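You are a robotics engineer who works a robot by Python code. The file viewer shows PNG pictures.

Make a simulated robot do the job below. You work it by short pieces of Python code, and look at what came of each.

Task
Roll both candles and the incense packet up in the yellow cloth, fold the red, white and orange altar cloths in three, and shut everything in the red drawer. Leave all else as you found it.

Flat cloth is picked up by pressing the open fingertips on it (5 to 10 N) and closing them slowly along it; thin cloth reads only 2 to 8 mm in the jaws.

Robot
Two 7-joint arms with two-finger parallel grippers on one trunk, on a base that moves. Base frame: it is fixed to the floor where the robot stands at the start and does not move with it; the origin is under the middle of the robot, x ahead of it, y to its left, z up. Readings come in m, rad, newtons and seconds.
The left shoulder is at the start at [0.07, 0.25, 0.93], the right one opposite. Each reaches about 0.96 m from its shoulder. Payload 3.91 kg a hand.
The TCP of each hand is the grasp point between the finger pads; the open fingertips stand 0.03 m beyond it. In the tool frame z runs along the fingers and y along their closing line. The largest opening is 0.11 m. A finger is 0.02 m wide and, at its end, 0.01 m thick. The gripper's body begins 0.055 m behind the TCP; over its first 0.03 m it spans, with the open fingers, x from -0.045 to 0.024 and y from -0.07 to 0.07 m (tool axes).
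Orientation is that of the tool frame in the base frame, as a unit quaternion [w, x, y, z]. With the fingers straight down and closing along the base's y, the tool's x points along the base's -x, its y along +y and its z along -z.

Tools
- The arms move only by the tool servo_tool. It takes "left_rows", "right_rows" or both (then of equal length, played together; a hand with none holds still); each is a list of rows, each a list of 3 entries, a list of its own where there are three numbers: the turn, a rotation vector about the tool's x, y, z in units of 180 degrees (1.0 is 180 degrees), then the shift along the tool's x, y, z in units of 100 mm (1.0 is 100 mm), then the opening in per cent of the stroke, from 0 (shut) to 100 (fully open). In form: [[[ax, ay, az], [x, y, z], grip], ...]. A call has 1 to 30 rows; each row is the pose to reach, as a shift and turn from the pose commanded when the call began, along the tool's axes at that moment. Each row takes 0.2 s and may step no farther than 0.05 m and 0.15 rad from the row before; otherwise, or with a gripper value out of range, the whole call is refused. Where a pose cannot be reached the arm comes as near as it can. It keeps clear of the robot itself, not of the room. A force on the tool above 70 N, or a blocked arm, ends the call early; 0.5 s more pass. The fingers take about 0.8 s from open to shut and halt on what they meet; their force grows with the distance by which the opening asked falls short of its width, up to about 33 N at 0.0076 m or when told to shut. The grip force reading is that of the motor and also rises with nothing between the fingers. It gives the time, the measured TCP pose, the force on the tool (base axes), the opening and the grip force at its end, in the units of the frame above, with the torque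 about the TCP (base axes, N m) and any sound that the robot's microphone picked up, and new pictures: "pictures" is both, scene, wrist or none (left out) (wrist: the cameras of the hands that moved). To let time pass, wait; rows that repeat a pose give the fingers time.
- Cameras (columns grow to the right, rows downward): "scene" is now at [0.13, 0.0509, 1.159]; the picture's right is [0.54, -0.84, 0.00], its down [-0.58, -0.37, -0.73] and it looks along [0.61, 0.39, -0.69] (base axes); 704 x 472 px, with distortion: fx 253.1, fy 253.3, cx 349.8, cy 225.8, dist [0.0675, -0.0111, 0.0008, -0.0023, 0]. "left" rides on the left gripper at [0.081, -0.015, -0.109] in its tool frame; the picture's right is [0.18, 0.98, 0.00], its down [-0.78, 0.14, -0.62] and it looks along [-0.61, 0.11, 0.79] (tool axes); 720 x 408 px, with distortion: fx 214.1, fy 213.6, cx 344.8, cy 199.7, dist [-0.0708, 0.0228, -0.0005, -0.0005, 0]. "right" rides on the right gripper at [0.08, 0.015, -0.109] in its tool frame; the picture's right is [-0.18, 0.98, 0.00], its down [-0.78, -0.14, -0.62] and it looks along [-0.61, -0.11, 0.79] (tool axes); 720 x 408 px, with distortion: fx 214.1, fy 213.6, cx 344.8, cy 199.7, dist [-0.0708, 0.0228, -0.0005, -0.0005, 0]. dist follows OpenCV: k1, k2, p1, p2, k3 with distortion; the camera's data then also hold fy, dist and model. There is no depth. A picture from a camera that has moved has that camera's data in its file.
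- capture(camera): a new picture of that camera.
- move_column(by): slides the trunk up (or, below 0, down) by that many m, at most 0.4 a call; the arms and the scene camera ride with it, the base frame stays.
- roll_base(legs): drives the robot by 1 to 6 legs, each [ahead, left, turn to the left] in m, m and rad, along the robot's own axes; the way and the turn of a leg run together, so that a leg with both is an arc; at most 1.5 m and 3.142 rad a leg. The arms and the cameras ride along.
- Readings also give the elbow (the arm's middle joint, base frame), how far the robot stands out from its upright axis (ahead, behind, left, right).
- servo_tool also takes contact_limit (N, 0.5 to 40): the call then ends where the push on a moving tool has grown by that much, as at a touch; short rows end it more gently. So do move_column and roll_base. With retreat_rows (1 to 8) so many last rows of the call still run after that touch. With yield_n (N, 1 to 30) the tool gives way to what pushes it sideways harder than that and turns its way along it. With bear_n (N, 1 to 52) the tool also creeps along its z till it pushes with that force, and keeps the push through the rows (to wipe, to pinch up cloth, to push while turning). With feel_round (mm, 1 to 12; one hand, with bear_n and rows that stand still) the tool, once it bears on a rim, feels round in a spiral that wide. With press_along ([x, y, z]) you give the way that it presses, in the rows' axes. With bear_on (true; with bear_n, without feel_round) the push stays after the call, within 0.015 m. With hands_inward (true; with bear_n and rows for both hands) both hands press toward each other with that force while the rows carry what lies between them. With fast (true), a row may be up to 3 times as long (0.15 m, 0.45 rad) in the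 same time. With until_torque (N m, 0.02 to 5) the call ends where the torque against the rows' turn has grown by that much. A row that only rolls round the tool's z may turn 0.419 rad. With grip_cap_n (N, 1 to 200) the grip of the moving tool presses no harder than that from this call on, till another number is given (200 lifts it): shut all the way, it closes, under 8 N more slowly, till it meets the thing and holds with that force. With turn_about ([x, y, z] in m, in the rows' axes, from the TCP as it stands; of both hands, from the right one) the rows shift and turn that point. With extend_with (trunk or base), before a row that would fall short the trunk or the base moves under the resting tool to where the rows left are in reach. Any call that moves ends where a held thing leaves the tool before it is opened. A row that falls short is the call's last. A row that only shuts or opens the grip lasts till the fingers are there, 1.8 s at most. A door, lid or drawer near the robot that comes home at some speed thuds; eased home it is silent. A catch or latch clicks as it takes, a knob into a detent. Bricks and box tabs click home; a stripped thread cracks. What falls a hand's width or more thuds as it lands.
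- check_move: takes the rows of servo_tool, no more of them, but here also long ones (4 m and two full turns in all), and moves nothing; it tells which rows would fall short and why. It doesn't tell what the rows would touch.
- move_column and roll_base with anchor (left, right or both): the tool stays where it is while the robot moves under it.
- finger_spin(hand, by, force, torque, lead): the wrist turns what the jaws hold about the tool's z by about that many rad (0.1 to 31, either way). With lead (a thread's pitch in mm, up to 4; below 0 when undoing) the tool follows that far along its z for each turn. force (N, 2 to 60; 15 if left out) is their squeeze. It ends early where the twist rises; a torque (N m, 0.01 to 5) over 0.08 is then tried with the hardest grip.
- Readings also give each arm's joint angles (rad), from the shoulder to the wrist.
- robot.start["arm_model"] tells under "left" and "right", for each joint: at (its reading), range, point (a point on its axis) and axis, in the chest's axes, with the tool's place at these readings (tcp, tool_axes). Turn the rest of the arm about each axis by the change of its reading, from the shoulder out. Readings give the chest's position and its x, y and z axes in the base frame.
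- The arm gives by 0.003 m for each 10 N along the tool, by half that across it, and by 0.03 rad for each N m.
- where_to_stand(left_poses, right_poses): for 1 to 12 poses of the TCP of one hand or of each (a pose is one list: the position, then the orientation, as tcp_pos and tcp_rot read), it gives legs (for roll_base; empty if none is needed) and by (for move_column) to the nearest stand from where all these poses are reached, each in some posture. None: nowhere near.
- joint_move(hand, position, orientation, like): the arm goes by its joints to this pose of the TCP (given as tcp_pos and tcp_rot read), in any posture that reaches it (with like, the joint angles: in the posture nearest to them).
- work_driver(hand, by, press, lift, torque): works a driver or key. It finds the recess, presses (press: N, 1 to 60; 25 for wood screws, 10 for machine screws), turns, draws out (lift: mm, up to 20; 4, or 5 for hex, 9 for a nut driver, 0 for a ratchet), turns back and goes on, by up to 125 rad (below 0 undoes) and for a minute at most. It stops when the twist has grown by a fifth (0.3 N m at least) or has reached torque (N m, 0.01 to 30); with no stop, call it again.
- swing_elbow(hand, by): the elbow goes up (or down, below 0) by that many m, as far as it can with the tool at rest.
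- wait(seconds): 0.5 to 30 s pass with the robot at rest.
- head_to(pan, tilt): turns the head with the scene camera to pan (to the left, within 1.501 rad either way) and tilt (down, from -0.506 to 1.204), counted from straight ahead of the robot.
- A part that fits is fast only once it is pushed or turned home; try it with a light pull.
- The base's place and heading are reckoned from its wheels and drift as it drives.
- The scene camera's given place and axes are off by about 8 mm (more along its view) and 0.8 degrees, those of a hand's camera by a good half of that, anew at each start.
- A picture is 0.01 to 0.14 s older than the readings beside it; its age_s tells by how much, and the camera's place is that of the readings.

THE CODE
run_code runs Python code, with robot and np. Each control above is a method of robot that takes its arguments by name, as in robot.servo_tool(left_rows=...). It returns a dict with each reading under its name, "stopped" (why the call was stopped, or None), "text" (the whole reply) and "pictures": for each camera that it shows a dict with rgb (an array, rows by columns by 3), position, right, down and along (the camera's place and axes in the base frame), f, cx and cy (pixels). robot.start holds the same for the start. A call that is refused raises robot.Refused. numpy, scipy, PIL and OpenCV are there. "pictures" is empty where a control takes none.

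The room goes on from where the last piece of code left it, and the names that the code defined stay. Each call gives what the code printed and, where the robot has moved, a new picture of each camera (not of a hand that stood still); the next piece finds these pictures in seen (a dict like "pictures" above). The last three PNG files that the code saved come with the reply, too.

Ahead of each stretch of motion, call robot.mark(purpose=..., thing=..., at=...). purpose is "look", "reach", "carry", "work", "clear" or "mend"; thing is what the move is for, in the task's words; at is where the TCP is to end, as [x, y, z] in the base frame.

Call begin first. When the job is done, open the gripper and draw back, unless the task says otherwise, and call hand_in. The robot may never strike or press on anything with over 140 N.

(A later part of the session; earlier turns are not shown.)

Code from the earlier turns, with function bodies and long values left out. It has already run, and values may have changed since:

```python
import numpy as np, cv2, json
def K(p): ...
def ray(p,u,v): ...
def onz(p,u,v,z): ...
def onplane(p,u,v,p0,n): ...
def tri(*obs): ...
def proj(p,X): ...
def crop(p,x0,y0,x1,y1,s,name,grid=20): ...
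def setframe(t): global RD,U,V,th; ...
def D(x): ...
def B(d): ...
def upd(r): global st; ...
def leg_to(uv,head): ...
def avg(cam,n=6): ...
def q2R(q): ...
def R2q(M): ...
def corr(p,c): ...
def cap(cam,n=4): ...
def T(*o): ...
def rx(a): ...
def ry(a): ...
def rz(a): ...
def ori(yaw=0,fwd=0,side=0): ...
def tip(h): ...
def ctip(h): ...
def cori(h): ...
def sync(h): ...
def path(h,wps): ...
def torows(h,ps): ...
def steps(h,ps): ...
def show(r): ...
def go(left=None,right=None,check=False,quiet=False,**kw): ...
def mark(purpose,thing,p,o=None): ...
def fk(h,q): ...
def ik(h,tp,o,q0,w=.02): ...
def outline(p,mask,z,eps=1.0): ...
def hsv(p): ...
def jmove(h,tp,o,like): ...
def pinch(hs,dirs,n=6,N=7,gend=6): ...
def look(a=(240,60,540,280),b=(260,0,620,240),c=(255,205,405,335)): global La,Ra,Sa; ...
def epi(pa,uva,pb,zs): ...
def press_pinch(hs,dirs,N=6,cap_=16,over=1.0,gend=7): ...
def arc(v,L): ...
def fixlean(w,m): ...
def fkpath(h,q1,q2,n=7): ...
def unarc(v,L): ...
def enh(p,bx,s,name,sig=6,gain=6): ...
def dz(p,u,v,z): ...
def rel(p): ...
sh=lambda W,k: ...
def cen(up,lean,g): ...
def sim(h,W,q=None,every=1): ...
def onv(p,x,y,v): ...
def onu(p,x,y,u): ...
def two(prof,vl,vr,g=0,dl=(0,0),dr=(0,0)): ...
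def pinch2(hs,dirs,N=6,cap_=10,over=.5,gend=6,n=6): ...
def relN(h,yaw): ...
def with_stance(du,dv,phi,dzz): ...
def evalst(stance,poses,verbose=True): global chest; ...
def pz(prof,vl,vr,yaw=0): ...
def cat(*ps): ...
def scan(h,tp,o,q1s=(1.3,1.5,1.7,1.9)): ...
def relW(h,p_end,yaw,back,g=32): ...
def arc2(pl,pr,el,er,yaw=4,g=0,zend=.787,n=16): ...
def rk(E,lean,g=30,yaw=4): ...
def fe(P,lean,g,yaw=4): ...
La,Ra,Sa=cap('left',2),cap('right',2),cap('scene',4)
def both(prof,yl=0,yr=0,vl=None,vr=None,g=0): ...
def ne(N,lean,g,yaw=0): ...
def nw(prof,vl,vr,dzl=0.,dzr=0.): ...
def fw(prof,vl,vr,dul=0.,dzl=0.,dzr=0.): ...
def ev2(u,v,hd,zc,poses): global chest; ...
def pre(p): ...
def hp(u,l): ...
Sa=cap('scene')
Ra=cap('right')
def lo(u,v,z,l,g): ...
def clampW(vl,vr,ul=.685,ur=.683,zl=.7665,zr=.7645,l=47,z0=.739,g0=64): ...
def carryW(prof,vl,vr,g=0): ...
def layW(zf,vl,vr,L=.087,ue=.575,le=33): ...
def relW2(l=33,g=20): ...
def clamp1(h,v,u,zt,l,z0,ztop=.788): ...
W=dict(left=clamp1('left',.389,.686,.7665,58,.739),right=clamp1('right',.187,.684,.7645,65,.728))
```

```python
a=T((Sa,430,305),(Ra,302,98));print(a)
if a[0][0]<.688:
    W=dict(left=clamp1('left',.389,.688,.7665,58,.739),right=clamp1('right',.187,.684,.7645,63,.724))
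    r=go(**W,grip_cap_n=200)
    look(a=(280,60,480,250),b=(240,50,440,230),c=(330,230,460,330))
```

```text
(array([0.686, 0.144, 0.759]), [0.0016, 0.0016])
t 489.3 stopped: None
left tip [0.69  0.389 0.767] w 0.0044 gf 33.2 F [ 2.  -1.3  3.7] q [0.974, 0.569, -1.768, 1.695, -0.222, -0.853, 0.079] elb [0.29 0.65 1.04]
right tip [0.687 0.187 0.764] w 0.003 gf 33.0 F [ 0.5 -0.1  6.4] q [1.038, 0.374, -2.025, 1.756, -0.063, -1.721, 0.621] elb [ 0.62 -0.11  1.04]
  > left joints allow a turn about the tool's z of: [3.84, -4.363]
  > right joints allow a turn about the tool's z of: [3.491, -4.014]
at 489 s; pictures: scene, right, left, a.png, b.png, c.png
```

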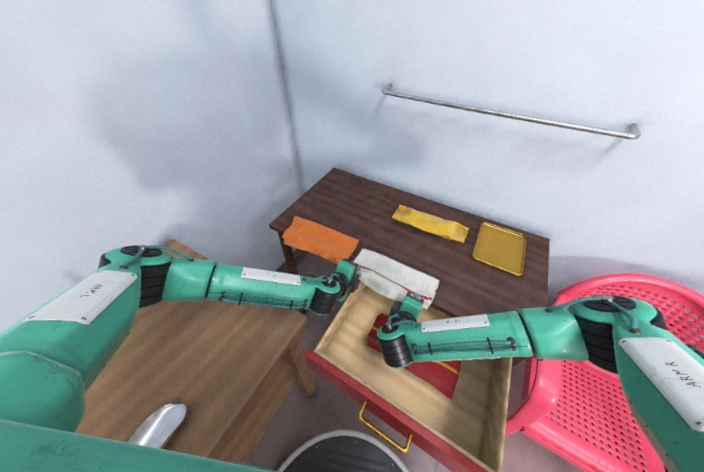

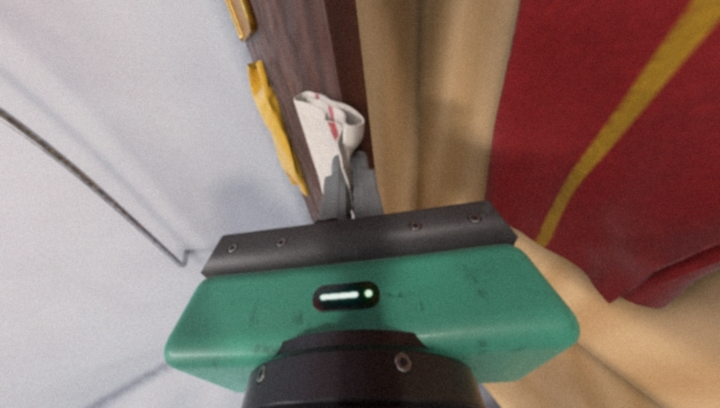

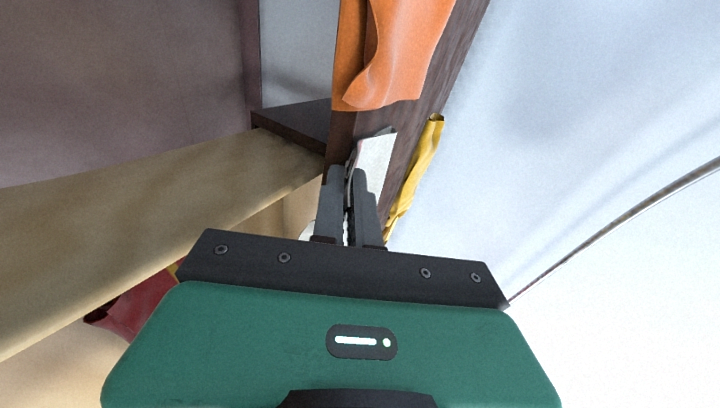

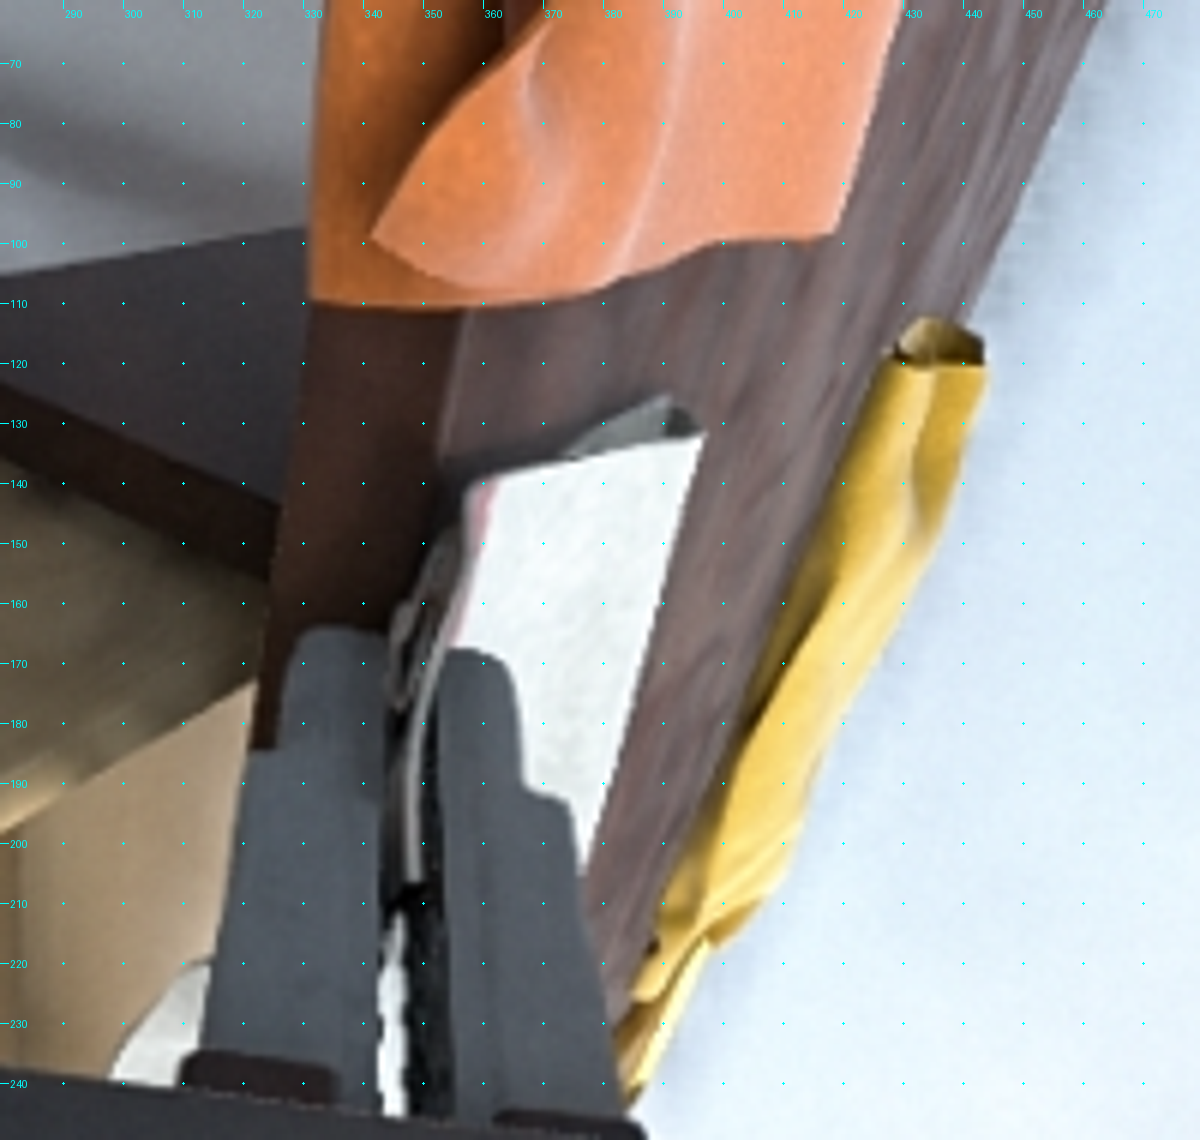

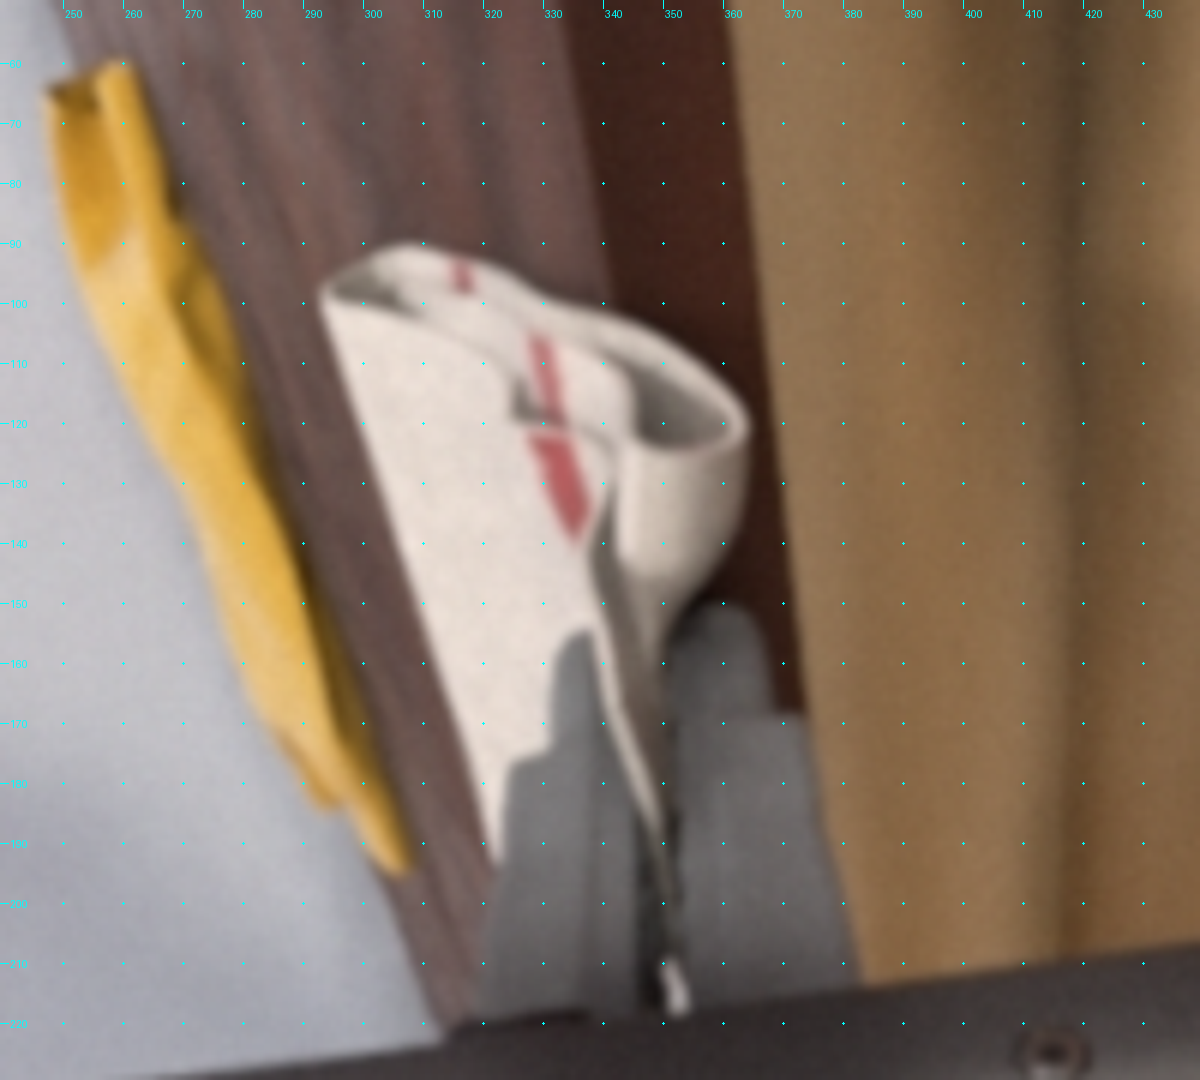

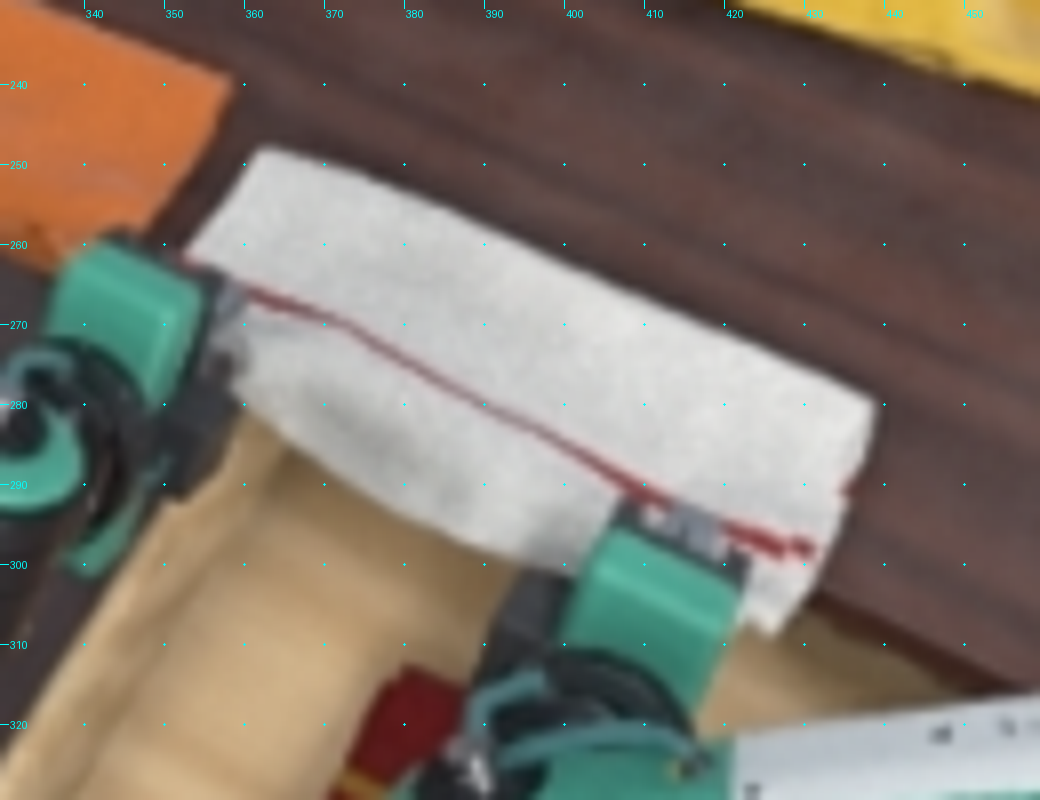

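```python
mark('carry','white cloth',[.58,.246,.665],ori(-90,34))
W=dict(left=[(4,[.675,.389,.795],ori(-90,54),0)],right=[(4,[.672,.187,.793],ori(90,57),0)])
r=go(**W)
look(a=(280,60,480,250),b=(240,50,440,230),c=None)
```

```text
t 490.7 stopped: None
left tip [0.675 0.389 0.796] w 0.0041 gf 32.7 F [ 1.  -1.5  0.1] q [1.047, 0.609, -1.787, 1.806, -0.058, -0.906, -0.009] elb [0.3  0.67 1.07]
right tip [0.673 0.187 0.792] w 0.003 gf 32.2 F [ 0.   0.  -0.1] q [1.086, 0.41, -1.976, 1.876, 0.059, -1.731, 0.576] elb [ 0.63 -0.12  1.06]
  > left joints allow a turn about the tool's z of: [3.665, -4.538]
  > right joints allow a turn about the tool's z of: [3.665, -4.014]
at 491 s; pictures: scene, right, left, a.png, b.png
```

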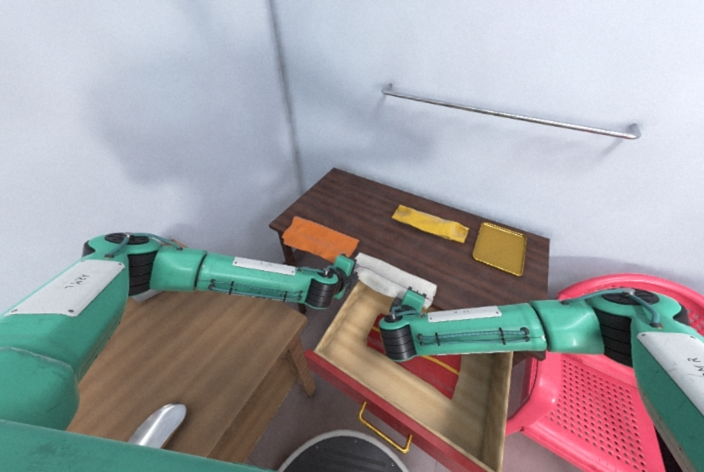

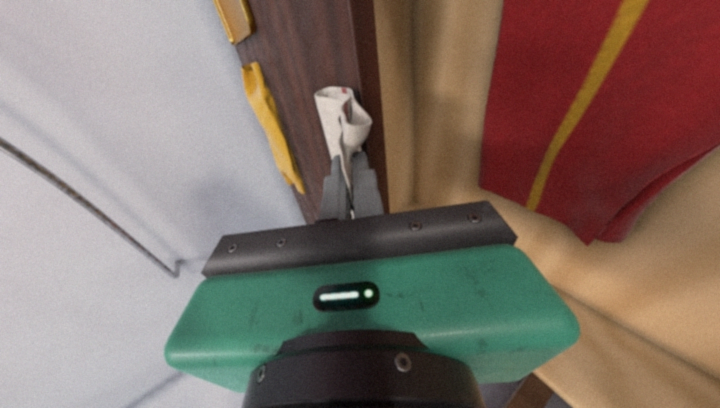

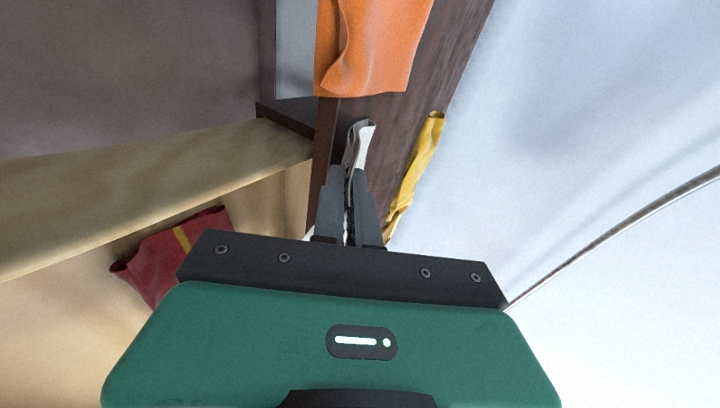

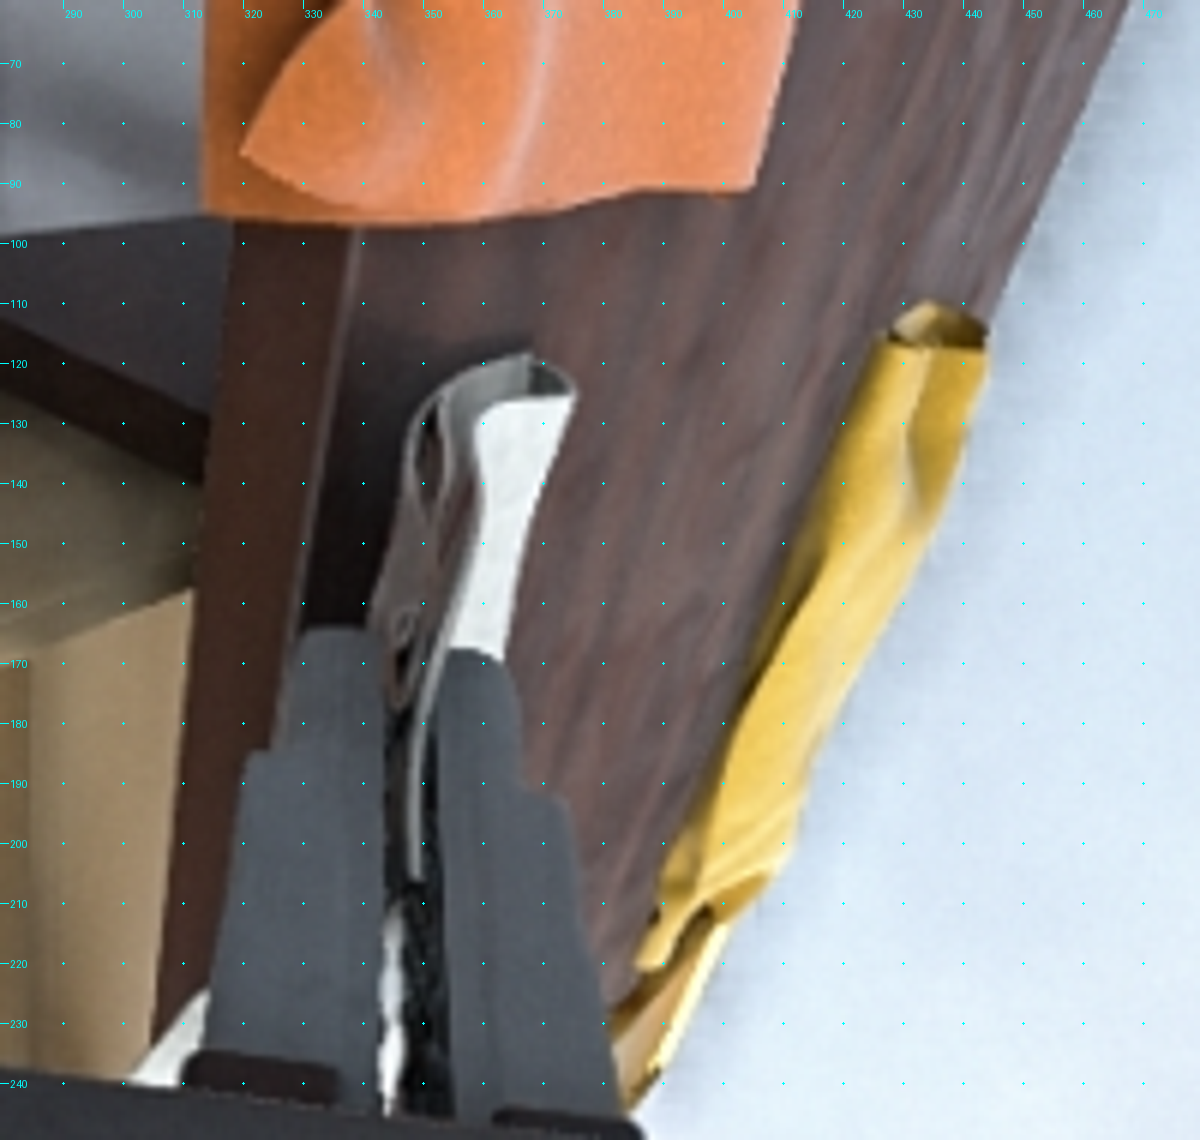

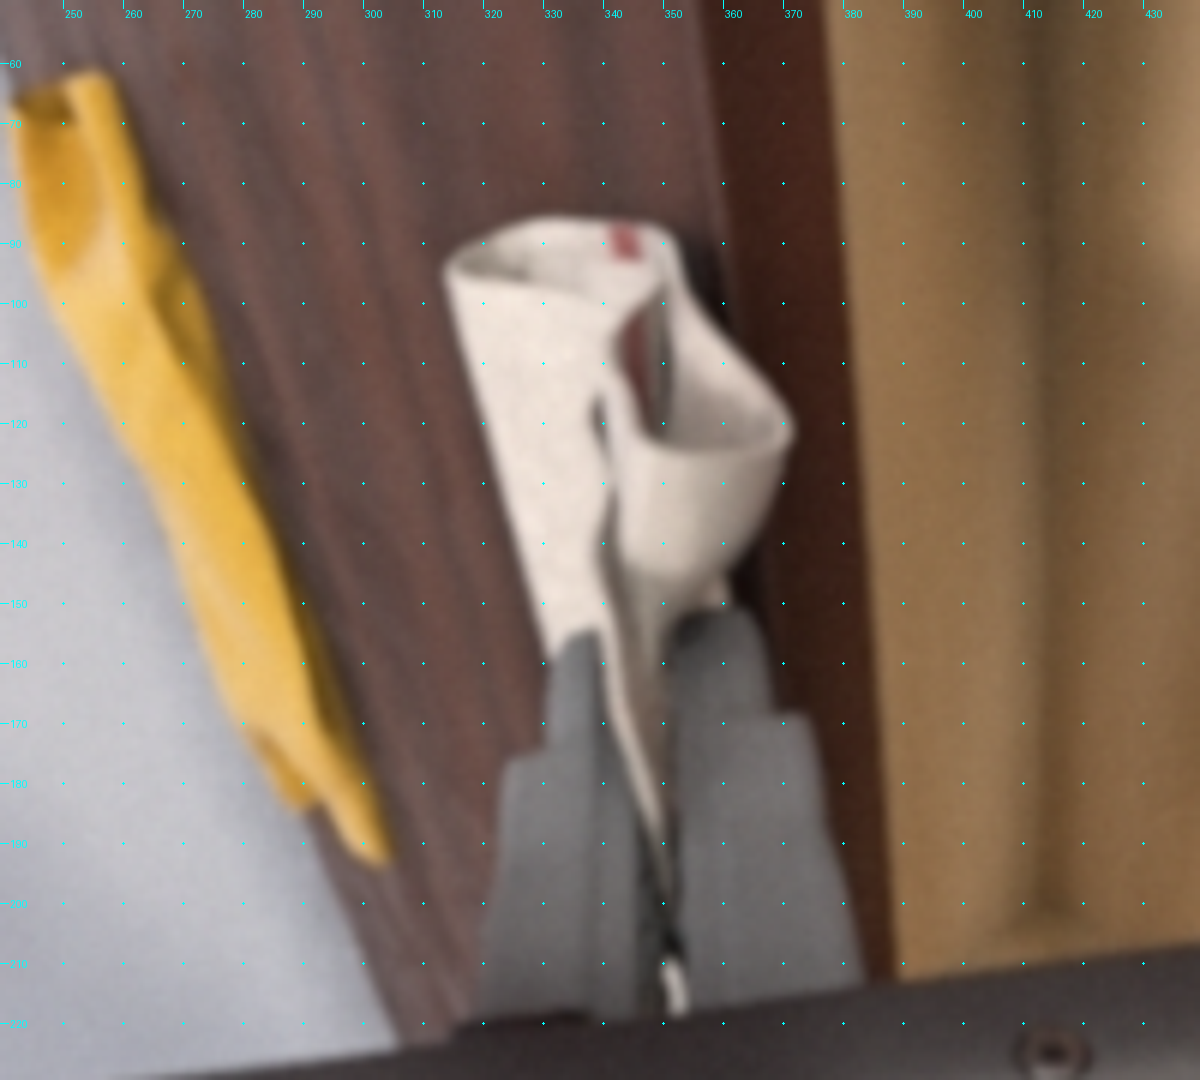

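```python
W=carryW([(5,.662,-.04,.848,50),(10,.64,-.115,.84,47),(13,.635,-.134,.81,47),(17,.643,-.134,.752,47)],.389,.187)
for h in W: sim(h,W[h],every=5)
r=go(**W)
look(a=(220,40,460,250),b=(240,30,480,230),c=(340,260,540,420))
```

```text
l 5 [0.662 0.349 0.848] [ 1.142  0.569 -1.781  1.938  0.147 -1.063 -0.082] 0.0 elb [0.324 0.661 1.094] wr [0.493 0.349 0.989]
l 10 [0.64  0.274 0.84 ] [ 1.104  0.415 -1.783  1.95   0.176 -1.231 -0.056] 0.0 elb [0.36  0.615 1.07 ] wr [0.479 0.274 0.99 ]
l 15 [0.639 0.255 0.775] [ 1.008  0.349 -1.829  1.812  0.065 -1.172 -0.003] 0.0 elb [0.358 0.588 1.034] wr [0.478 0.255 0.925]
r 5 [0.662 0.147 0.848] [ 1.168  0.557 -1.909  2.098  0.21  -1.733  0.509] 0.0 elb [ 0.638 -0.176  1.098] wr [0.493 0.147 0.989]
r 10 [0.64  0.072 0.84 ] [ 1.155  0.744 -1.976  2.245  0.152 -1.682  0.528] 0.0 elb [ 0.62  -0.249  1.11 ] wr [0.479 0.072 0.99 ]
r 15 [0.639 0.053 0.775] [ 1.067  0.747 -2.044  2.129  0.033 -1.585  0.589] 0.0 elb [ 0.607 -0.255  1.085] wr [0.478 0.053 0.925]
t 494.5 stopped: None
left tip [0.643 0.255 0.752] w 0.0041 gf 32.7 F [ 0.8 -1.5  0.4] q [0.993, 0.332, -1.85, 1.758, 0.038, -1.136, 0.017] elb [0.36 0.58 1.03]
right tip [0.643 0.052 0.752] w 0.003 gf 32.0 F [0.1 0.2 0.1] q [1.044, 0.735, -2.056, 2.075, 0.009, -1.55, 0.609] elb [ 0.6  -0.25  1.08]
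  > left joints allow a turn about the tool's z of: [3.84, -3.84]
  > right joints allow a turn about the tool's z of: [4.014, -4.014]
at 495 s; pictures: scene, right, left, a.png, b.png, c.png
```

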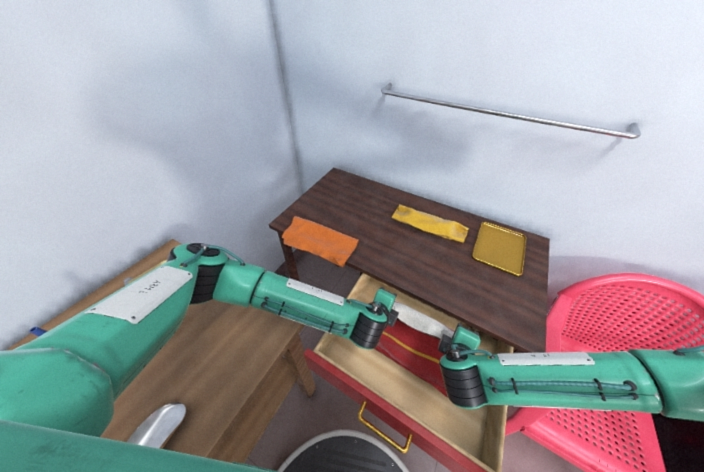

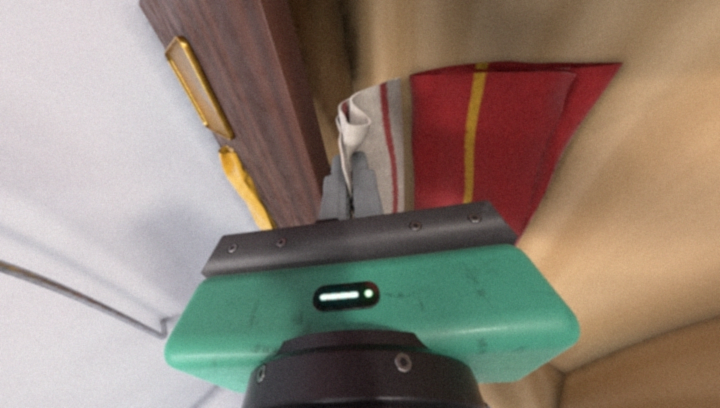

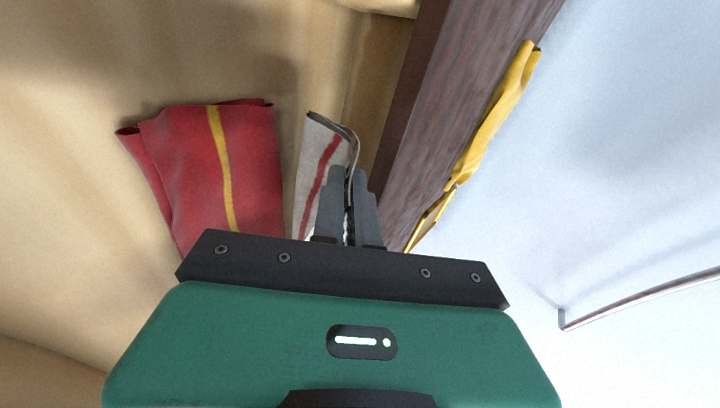

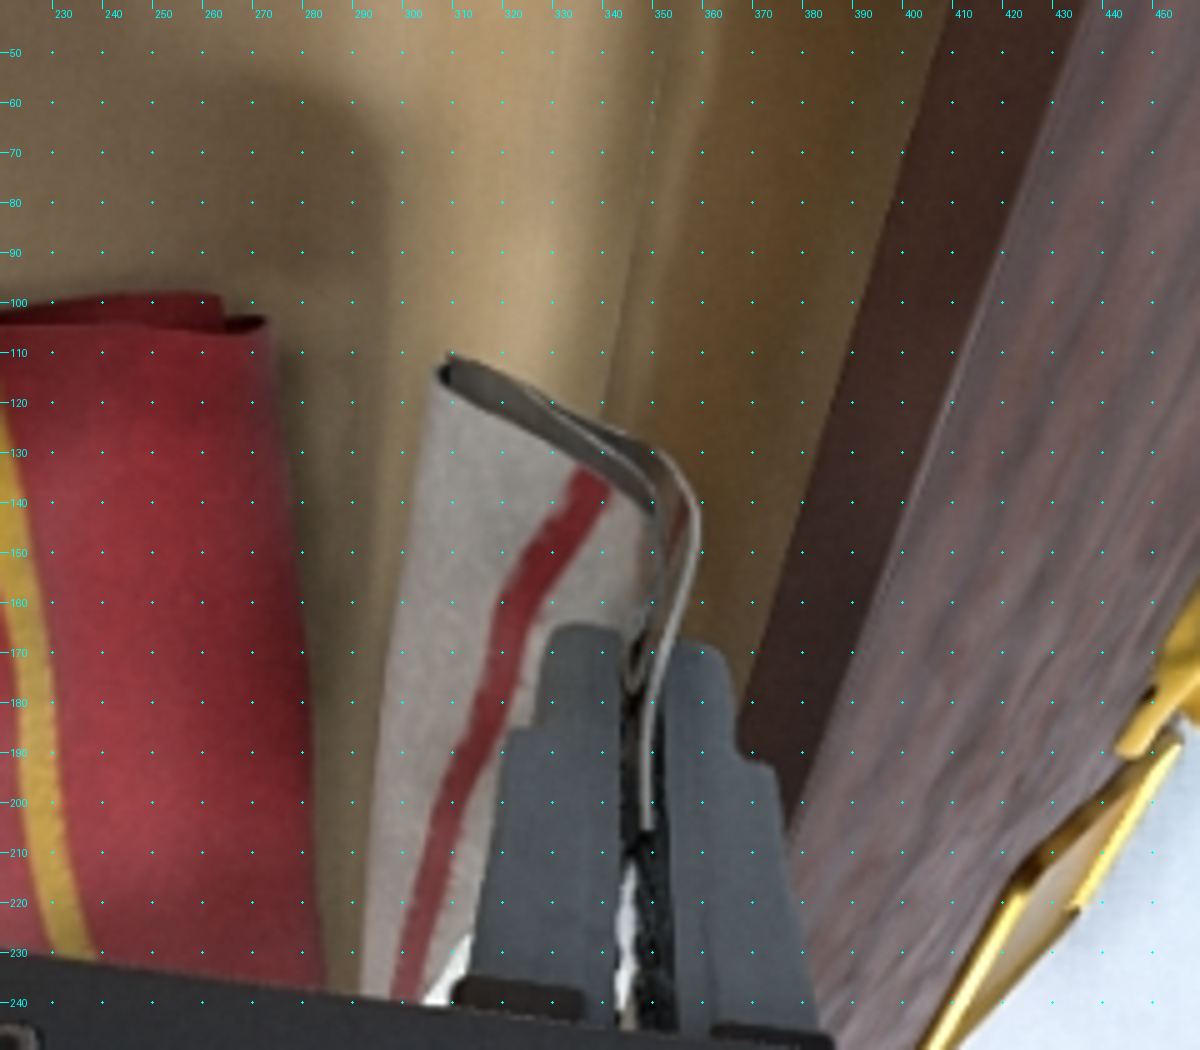

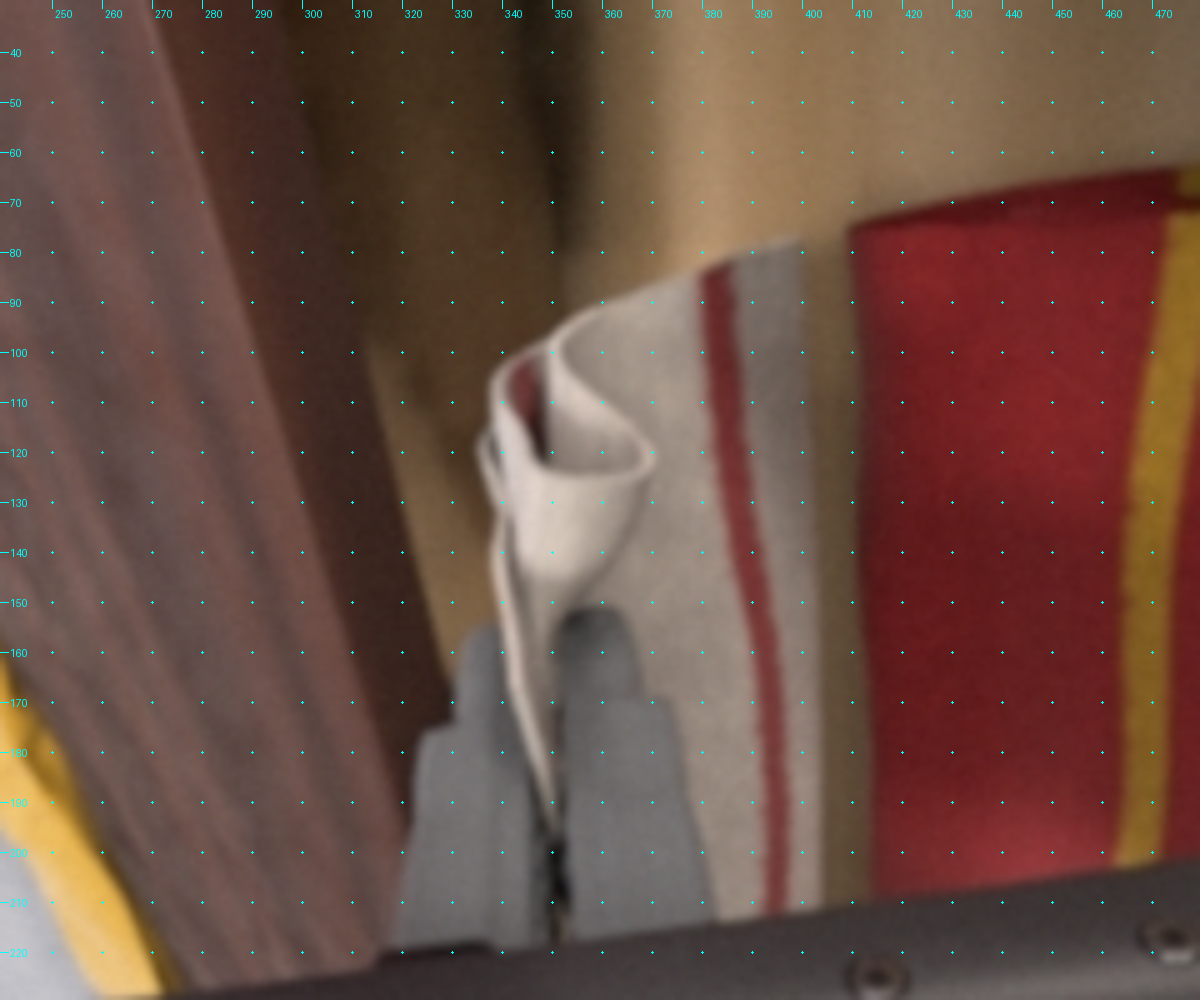

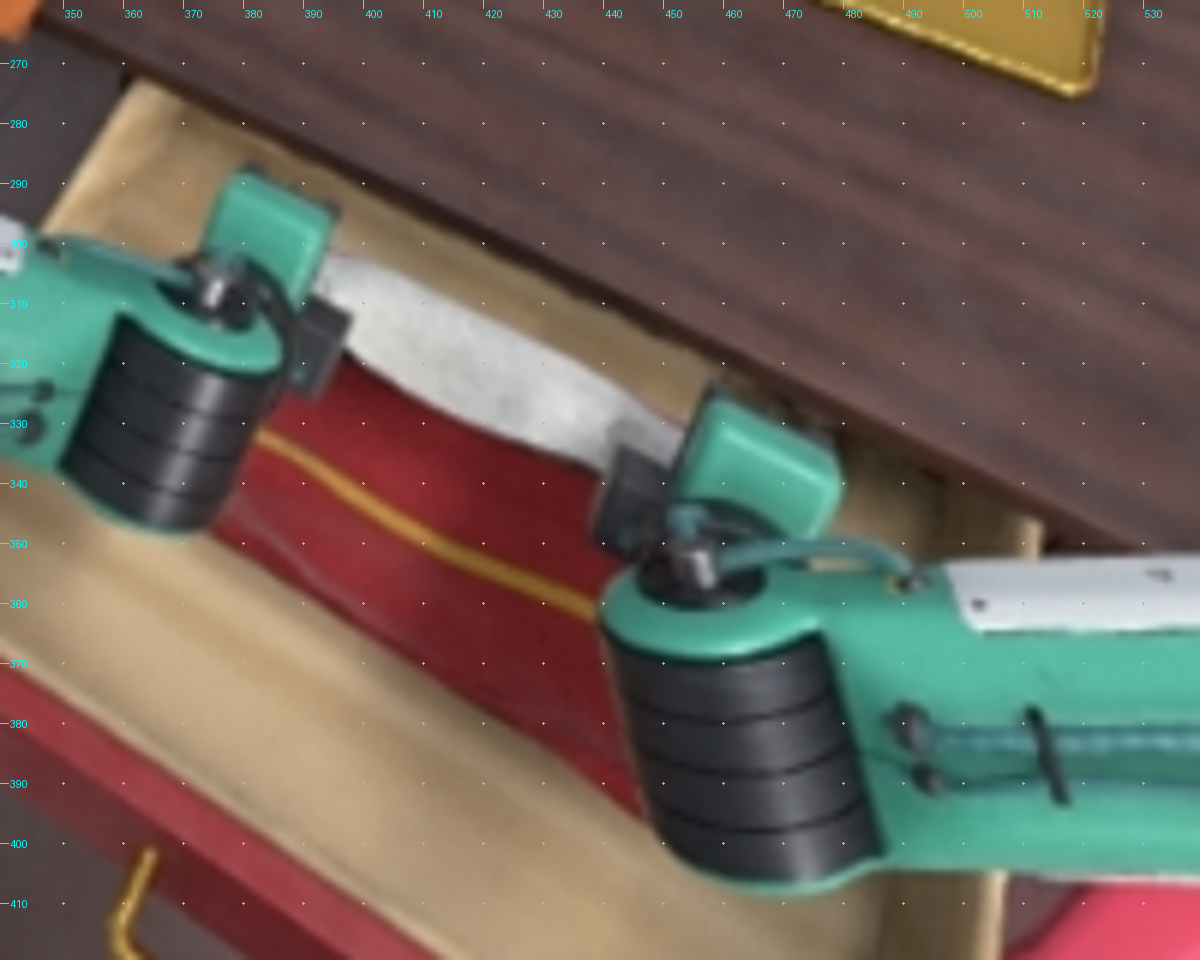

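```python
import inspect
for h in ('left','right'):
    print(h, tip(h), ctip(h))
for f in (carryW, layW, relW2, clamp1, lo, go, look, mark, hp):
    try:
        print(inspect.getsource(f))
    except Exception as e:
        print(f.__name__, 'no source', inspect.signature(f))
look('a.png','b.png','c.png') if False else None
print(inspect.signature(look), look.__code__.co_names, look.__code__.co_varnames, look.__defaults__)
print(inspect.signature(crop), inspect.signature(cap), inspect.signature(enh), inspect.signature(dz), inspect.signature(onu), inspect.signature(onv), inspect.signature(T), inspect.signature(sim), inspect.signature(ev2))
```

```text
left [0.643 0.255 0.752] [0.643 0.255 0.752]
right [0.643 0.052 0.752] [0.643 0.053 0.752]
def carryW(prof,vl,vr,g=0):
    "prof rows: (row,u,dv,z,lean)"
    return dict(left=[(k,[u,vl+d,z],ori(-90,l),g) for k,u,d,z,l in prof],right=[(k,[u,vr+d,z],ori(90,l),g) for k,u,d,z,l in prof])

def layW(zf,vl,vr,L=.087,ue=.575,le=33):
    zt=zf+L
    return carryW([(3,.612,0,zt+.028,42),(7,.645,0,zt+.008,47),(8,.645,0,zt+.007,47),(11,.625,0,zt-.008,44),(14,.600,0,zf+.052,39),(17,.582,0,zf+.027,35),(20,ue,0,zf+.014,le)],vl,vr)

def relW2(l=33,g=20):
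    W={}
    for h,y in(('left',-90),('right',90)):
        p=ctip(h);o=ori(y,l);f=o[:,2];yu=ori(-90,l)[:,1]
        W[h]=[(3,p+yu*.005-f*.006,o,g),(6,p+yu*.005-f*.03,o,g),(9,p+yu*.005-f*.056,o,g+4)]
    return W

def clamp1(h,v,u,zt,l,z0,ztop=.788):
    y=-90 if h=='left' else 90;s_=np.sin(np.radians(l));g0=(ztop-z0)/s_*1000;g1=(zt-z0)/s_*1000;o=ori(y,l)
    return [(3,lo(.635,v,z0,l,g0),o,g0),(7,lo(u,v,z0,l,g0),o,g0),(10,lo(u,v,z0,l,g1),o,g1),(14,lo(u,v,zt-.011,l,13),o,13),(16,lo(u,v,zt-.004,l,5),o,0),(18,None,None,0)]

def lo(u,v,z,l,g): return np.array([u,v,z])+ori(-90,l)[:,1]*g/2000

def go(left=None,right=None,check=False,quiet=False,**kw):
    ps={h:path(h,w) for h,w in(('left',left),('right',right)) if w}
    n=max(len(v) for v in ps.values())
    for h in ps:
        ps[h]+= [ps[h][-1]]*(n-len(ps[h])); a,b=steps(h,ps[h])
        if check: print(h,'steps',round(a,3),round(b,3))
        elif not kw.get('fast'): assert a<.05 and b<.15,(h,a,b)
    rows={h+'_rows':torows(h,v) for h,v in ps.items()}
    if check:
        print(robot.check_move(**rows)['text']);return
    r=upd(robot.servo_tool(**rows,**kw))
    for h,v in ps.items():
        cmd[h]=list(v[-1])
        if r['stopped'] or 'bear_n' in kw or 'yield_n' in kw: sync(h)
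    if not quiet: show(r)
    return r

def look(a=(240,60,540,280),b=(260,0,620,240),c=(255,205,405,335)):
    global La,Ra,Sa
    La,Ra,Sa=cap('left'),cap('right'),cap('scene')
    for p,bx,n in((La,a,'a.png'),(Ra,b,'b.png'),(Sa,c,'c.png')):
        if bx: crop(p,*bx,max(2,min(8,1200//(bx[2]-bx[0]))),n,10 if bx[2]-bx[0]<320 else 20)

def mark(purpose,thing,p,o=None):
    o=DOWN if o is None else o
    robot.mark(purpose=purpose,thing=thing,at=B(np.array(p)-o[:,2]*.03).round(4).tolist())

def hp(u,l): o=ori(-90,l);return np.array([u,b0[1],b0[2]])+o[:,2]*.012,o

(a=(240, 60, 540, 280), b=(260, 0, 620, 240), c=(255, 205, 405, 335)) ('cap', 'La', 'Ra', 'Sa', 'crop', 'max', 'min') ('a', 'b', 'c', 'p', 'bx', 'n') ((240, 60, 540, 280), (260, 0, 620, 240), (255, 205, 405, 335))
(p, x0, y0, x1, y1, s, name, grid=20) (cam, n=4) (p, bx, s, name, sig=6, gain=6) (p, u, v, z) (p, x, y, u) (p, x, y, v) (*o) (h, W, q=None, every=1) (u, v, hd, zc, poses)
at 495 s; pictures: none, as the robot has not moved
```

```python
look((0,0,720,408),(0,0,720,408),(200,150,504,400))
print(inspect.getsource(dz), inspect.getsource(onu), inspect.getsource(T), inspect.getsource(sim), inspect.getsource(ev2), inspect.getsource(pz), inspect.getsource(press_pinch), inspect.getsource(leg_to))
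```

```text
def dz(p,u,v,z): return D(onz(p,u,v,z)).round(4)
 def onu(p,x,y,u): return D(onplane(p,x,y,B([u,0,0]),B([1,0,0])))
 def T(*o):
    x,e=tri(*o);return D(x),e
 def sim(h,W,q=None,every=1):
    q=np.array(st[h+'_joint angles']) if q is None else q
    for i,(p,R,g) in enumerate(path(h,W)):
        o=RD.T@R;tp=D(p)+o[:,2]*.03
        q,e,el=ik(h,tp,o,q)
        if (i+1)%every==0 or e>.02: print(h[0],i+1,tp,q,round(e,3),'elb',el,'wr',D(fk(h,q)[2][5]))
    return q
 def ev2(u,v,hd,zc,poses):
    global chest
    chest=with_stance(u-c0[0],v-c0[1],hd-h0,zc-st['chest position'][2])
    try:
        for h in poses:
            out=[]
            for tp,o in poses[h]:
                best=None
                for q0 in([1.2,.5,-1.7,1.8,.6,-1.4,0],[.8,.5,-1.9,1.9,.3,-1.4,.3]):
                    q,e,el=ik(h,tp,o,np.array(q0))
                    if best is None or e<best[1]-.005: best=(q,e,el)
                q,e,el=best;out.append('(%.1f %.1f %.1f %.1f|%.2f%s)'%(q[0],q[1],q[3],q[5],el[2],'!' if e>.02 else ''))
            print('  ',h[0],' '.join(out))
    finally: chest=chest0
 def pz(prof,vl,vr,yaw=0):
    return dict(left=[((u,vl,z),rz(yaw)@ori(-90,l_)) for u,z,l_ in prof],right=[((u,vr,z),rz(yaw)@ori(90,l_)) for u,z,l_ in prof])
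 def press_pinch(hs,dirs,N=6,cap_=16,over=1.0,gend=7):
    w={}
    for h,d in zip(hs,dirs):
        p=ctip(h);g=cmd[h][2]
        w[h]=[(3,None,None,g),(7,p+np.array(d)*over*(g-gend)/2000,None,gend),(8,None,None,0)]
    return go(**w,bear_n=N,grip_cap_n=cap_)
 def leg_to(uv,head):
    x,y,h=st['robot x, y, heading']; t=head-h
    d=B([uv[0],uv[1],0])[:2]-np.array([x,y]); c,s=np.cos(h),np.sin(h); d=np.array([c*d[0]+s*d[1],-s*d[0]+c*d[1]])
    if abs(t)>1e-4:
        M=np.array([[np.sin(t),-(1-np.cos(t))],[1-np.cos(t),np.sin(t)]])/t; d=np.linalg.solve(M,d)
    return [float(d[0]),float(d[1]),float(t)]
at 495 s; pictures: a.png, b.png, c.png
```

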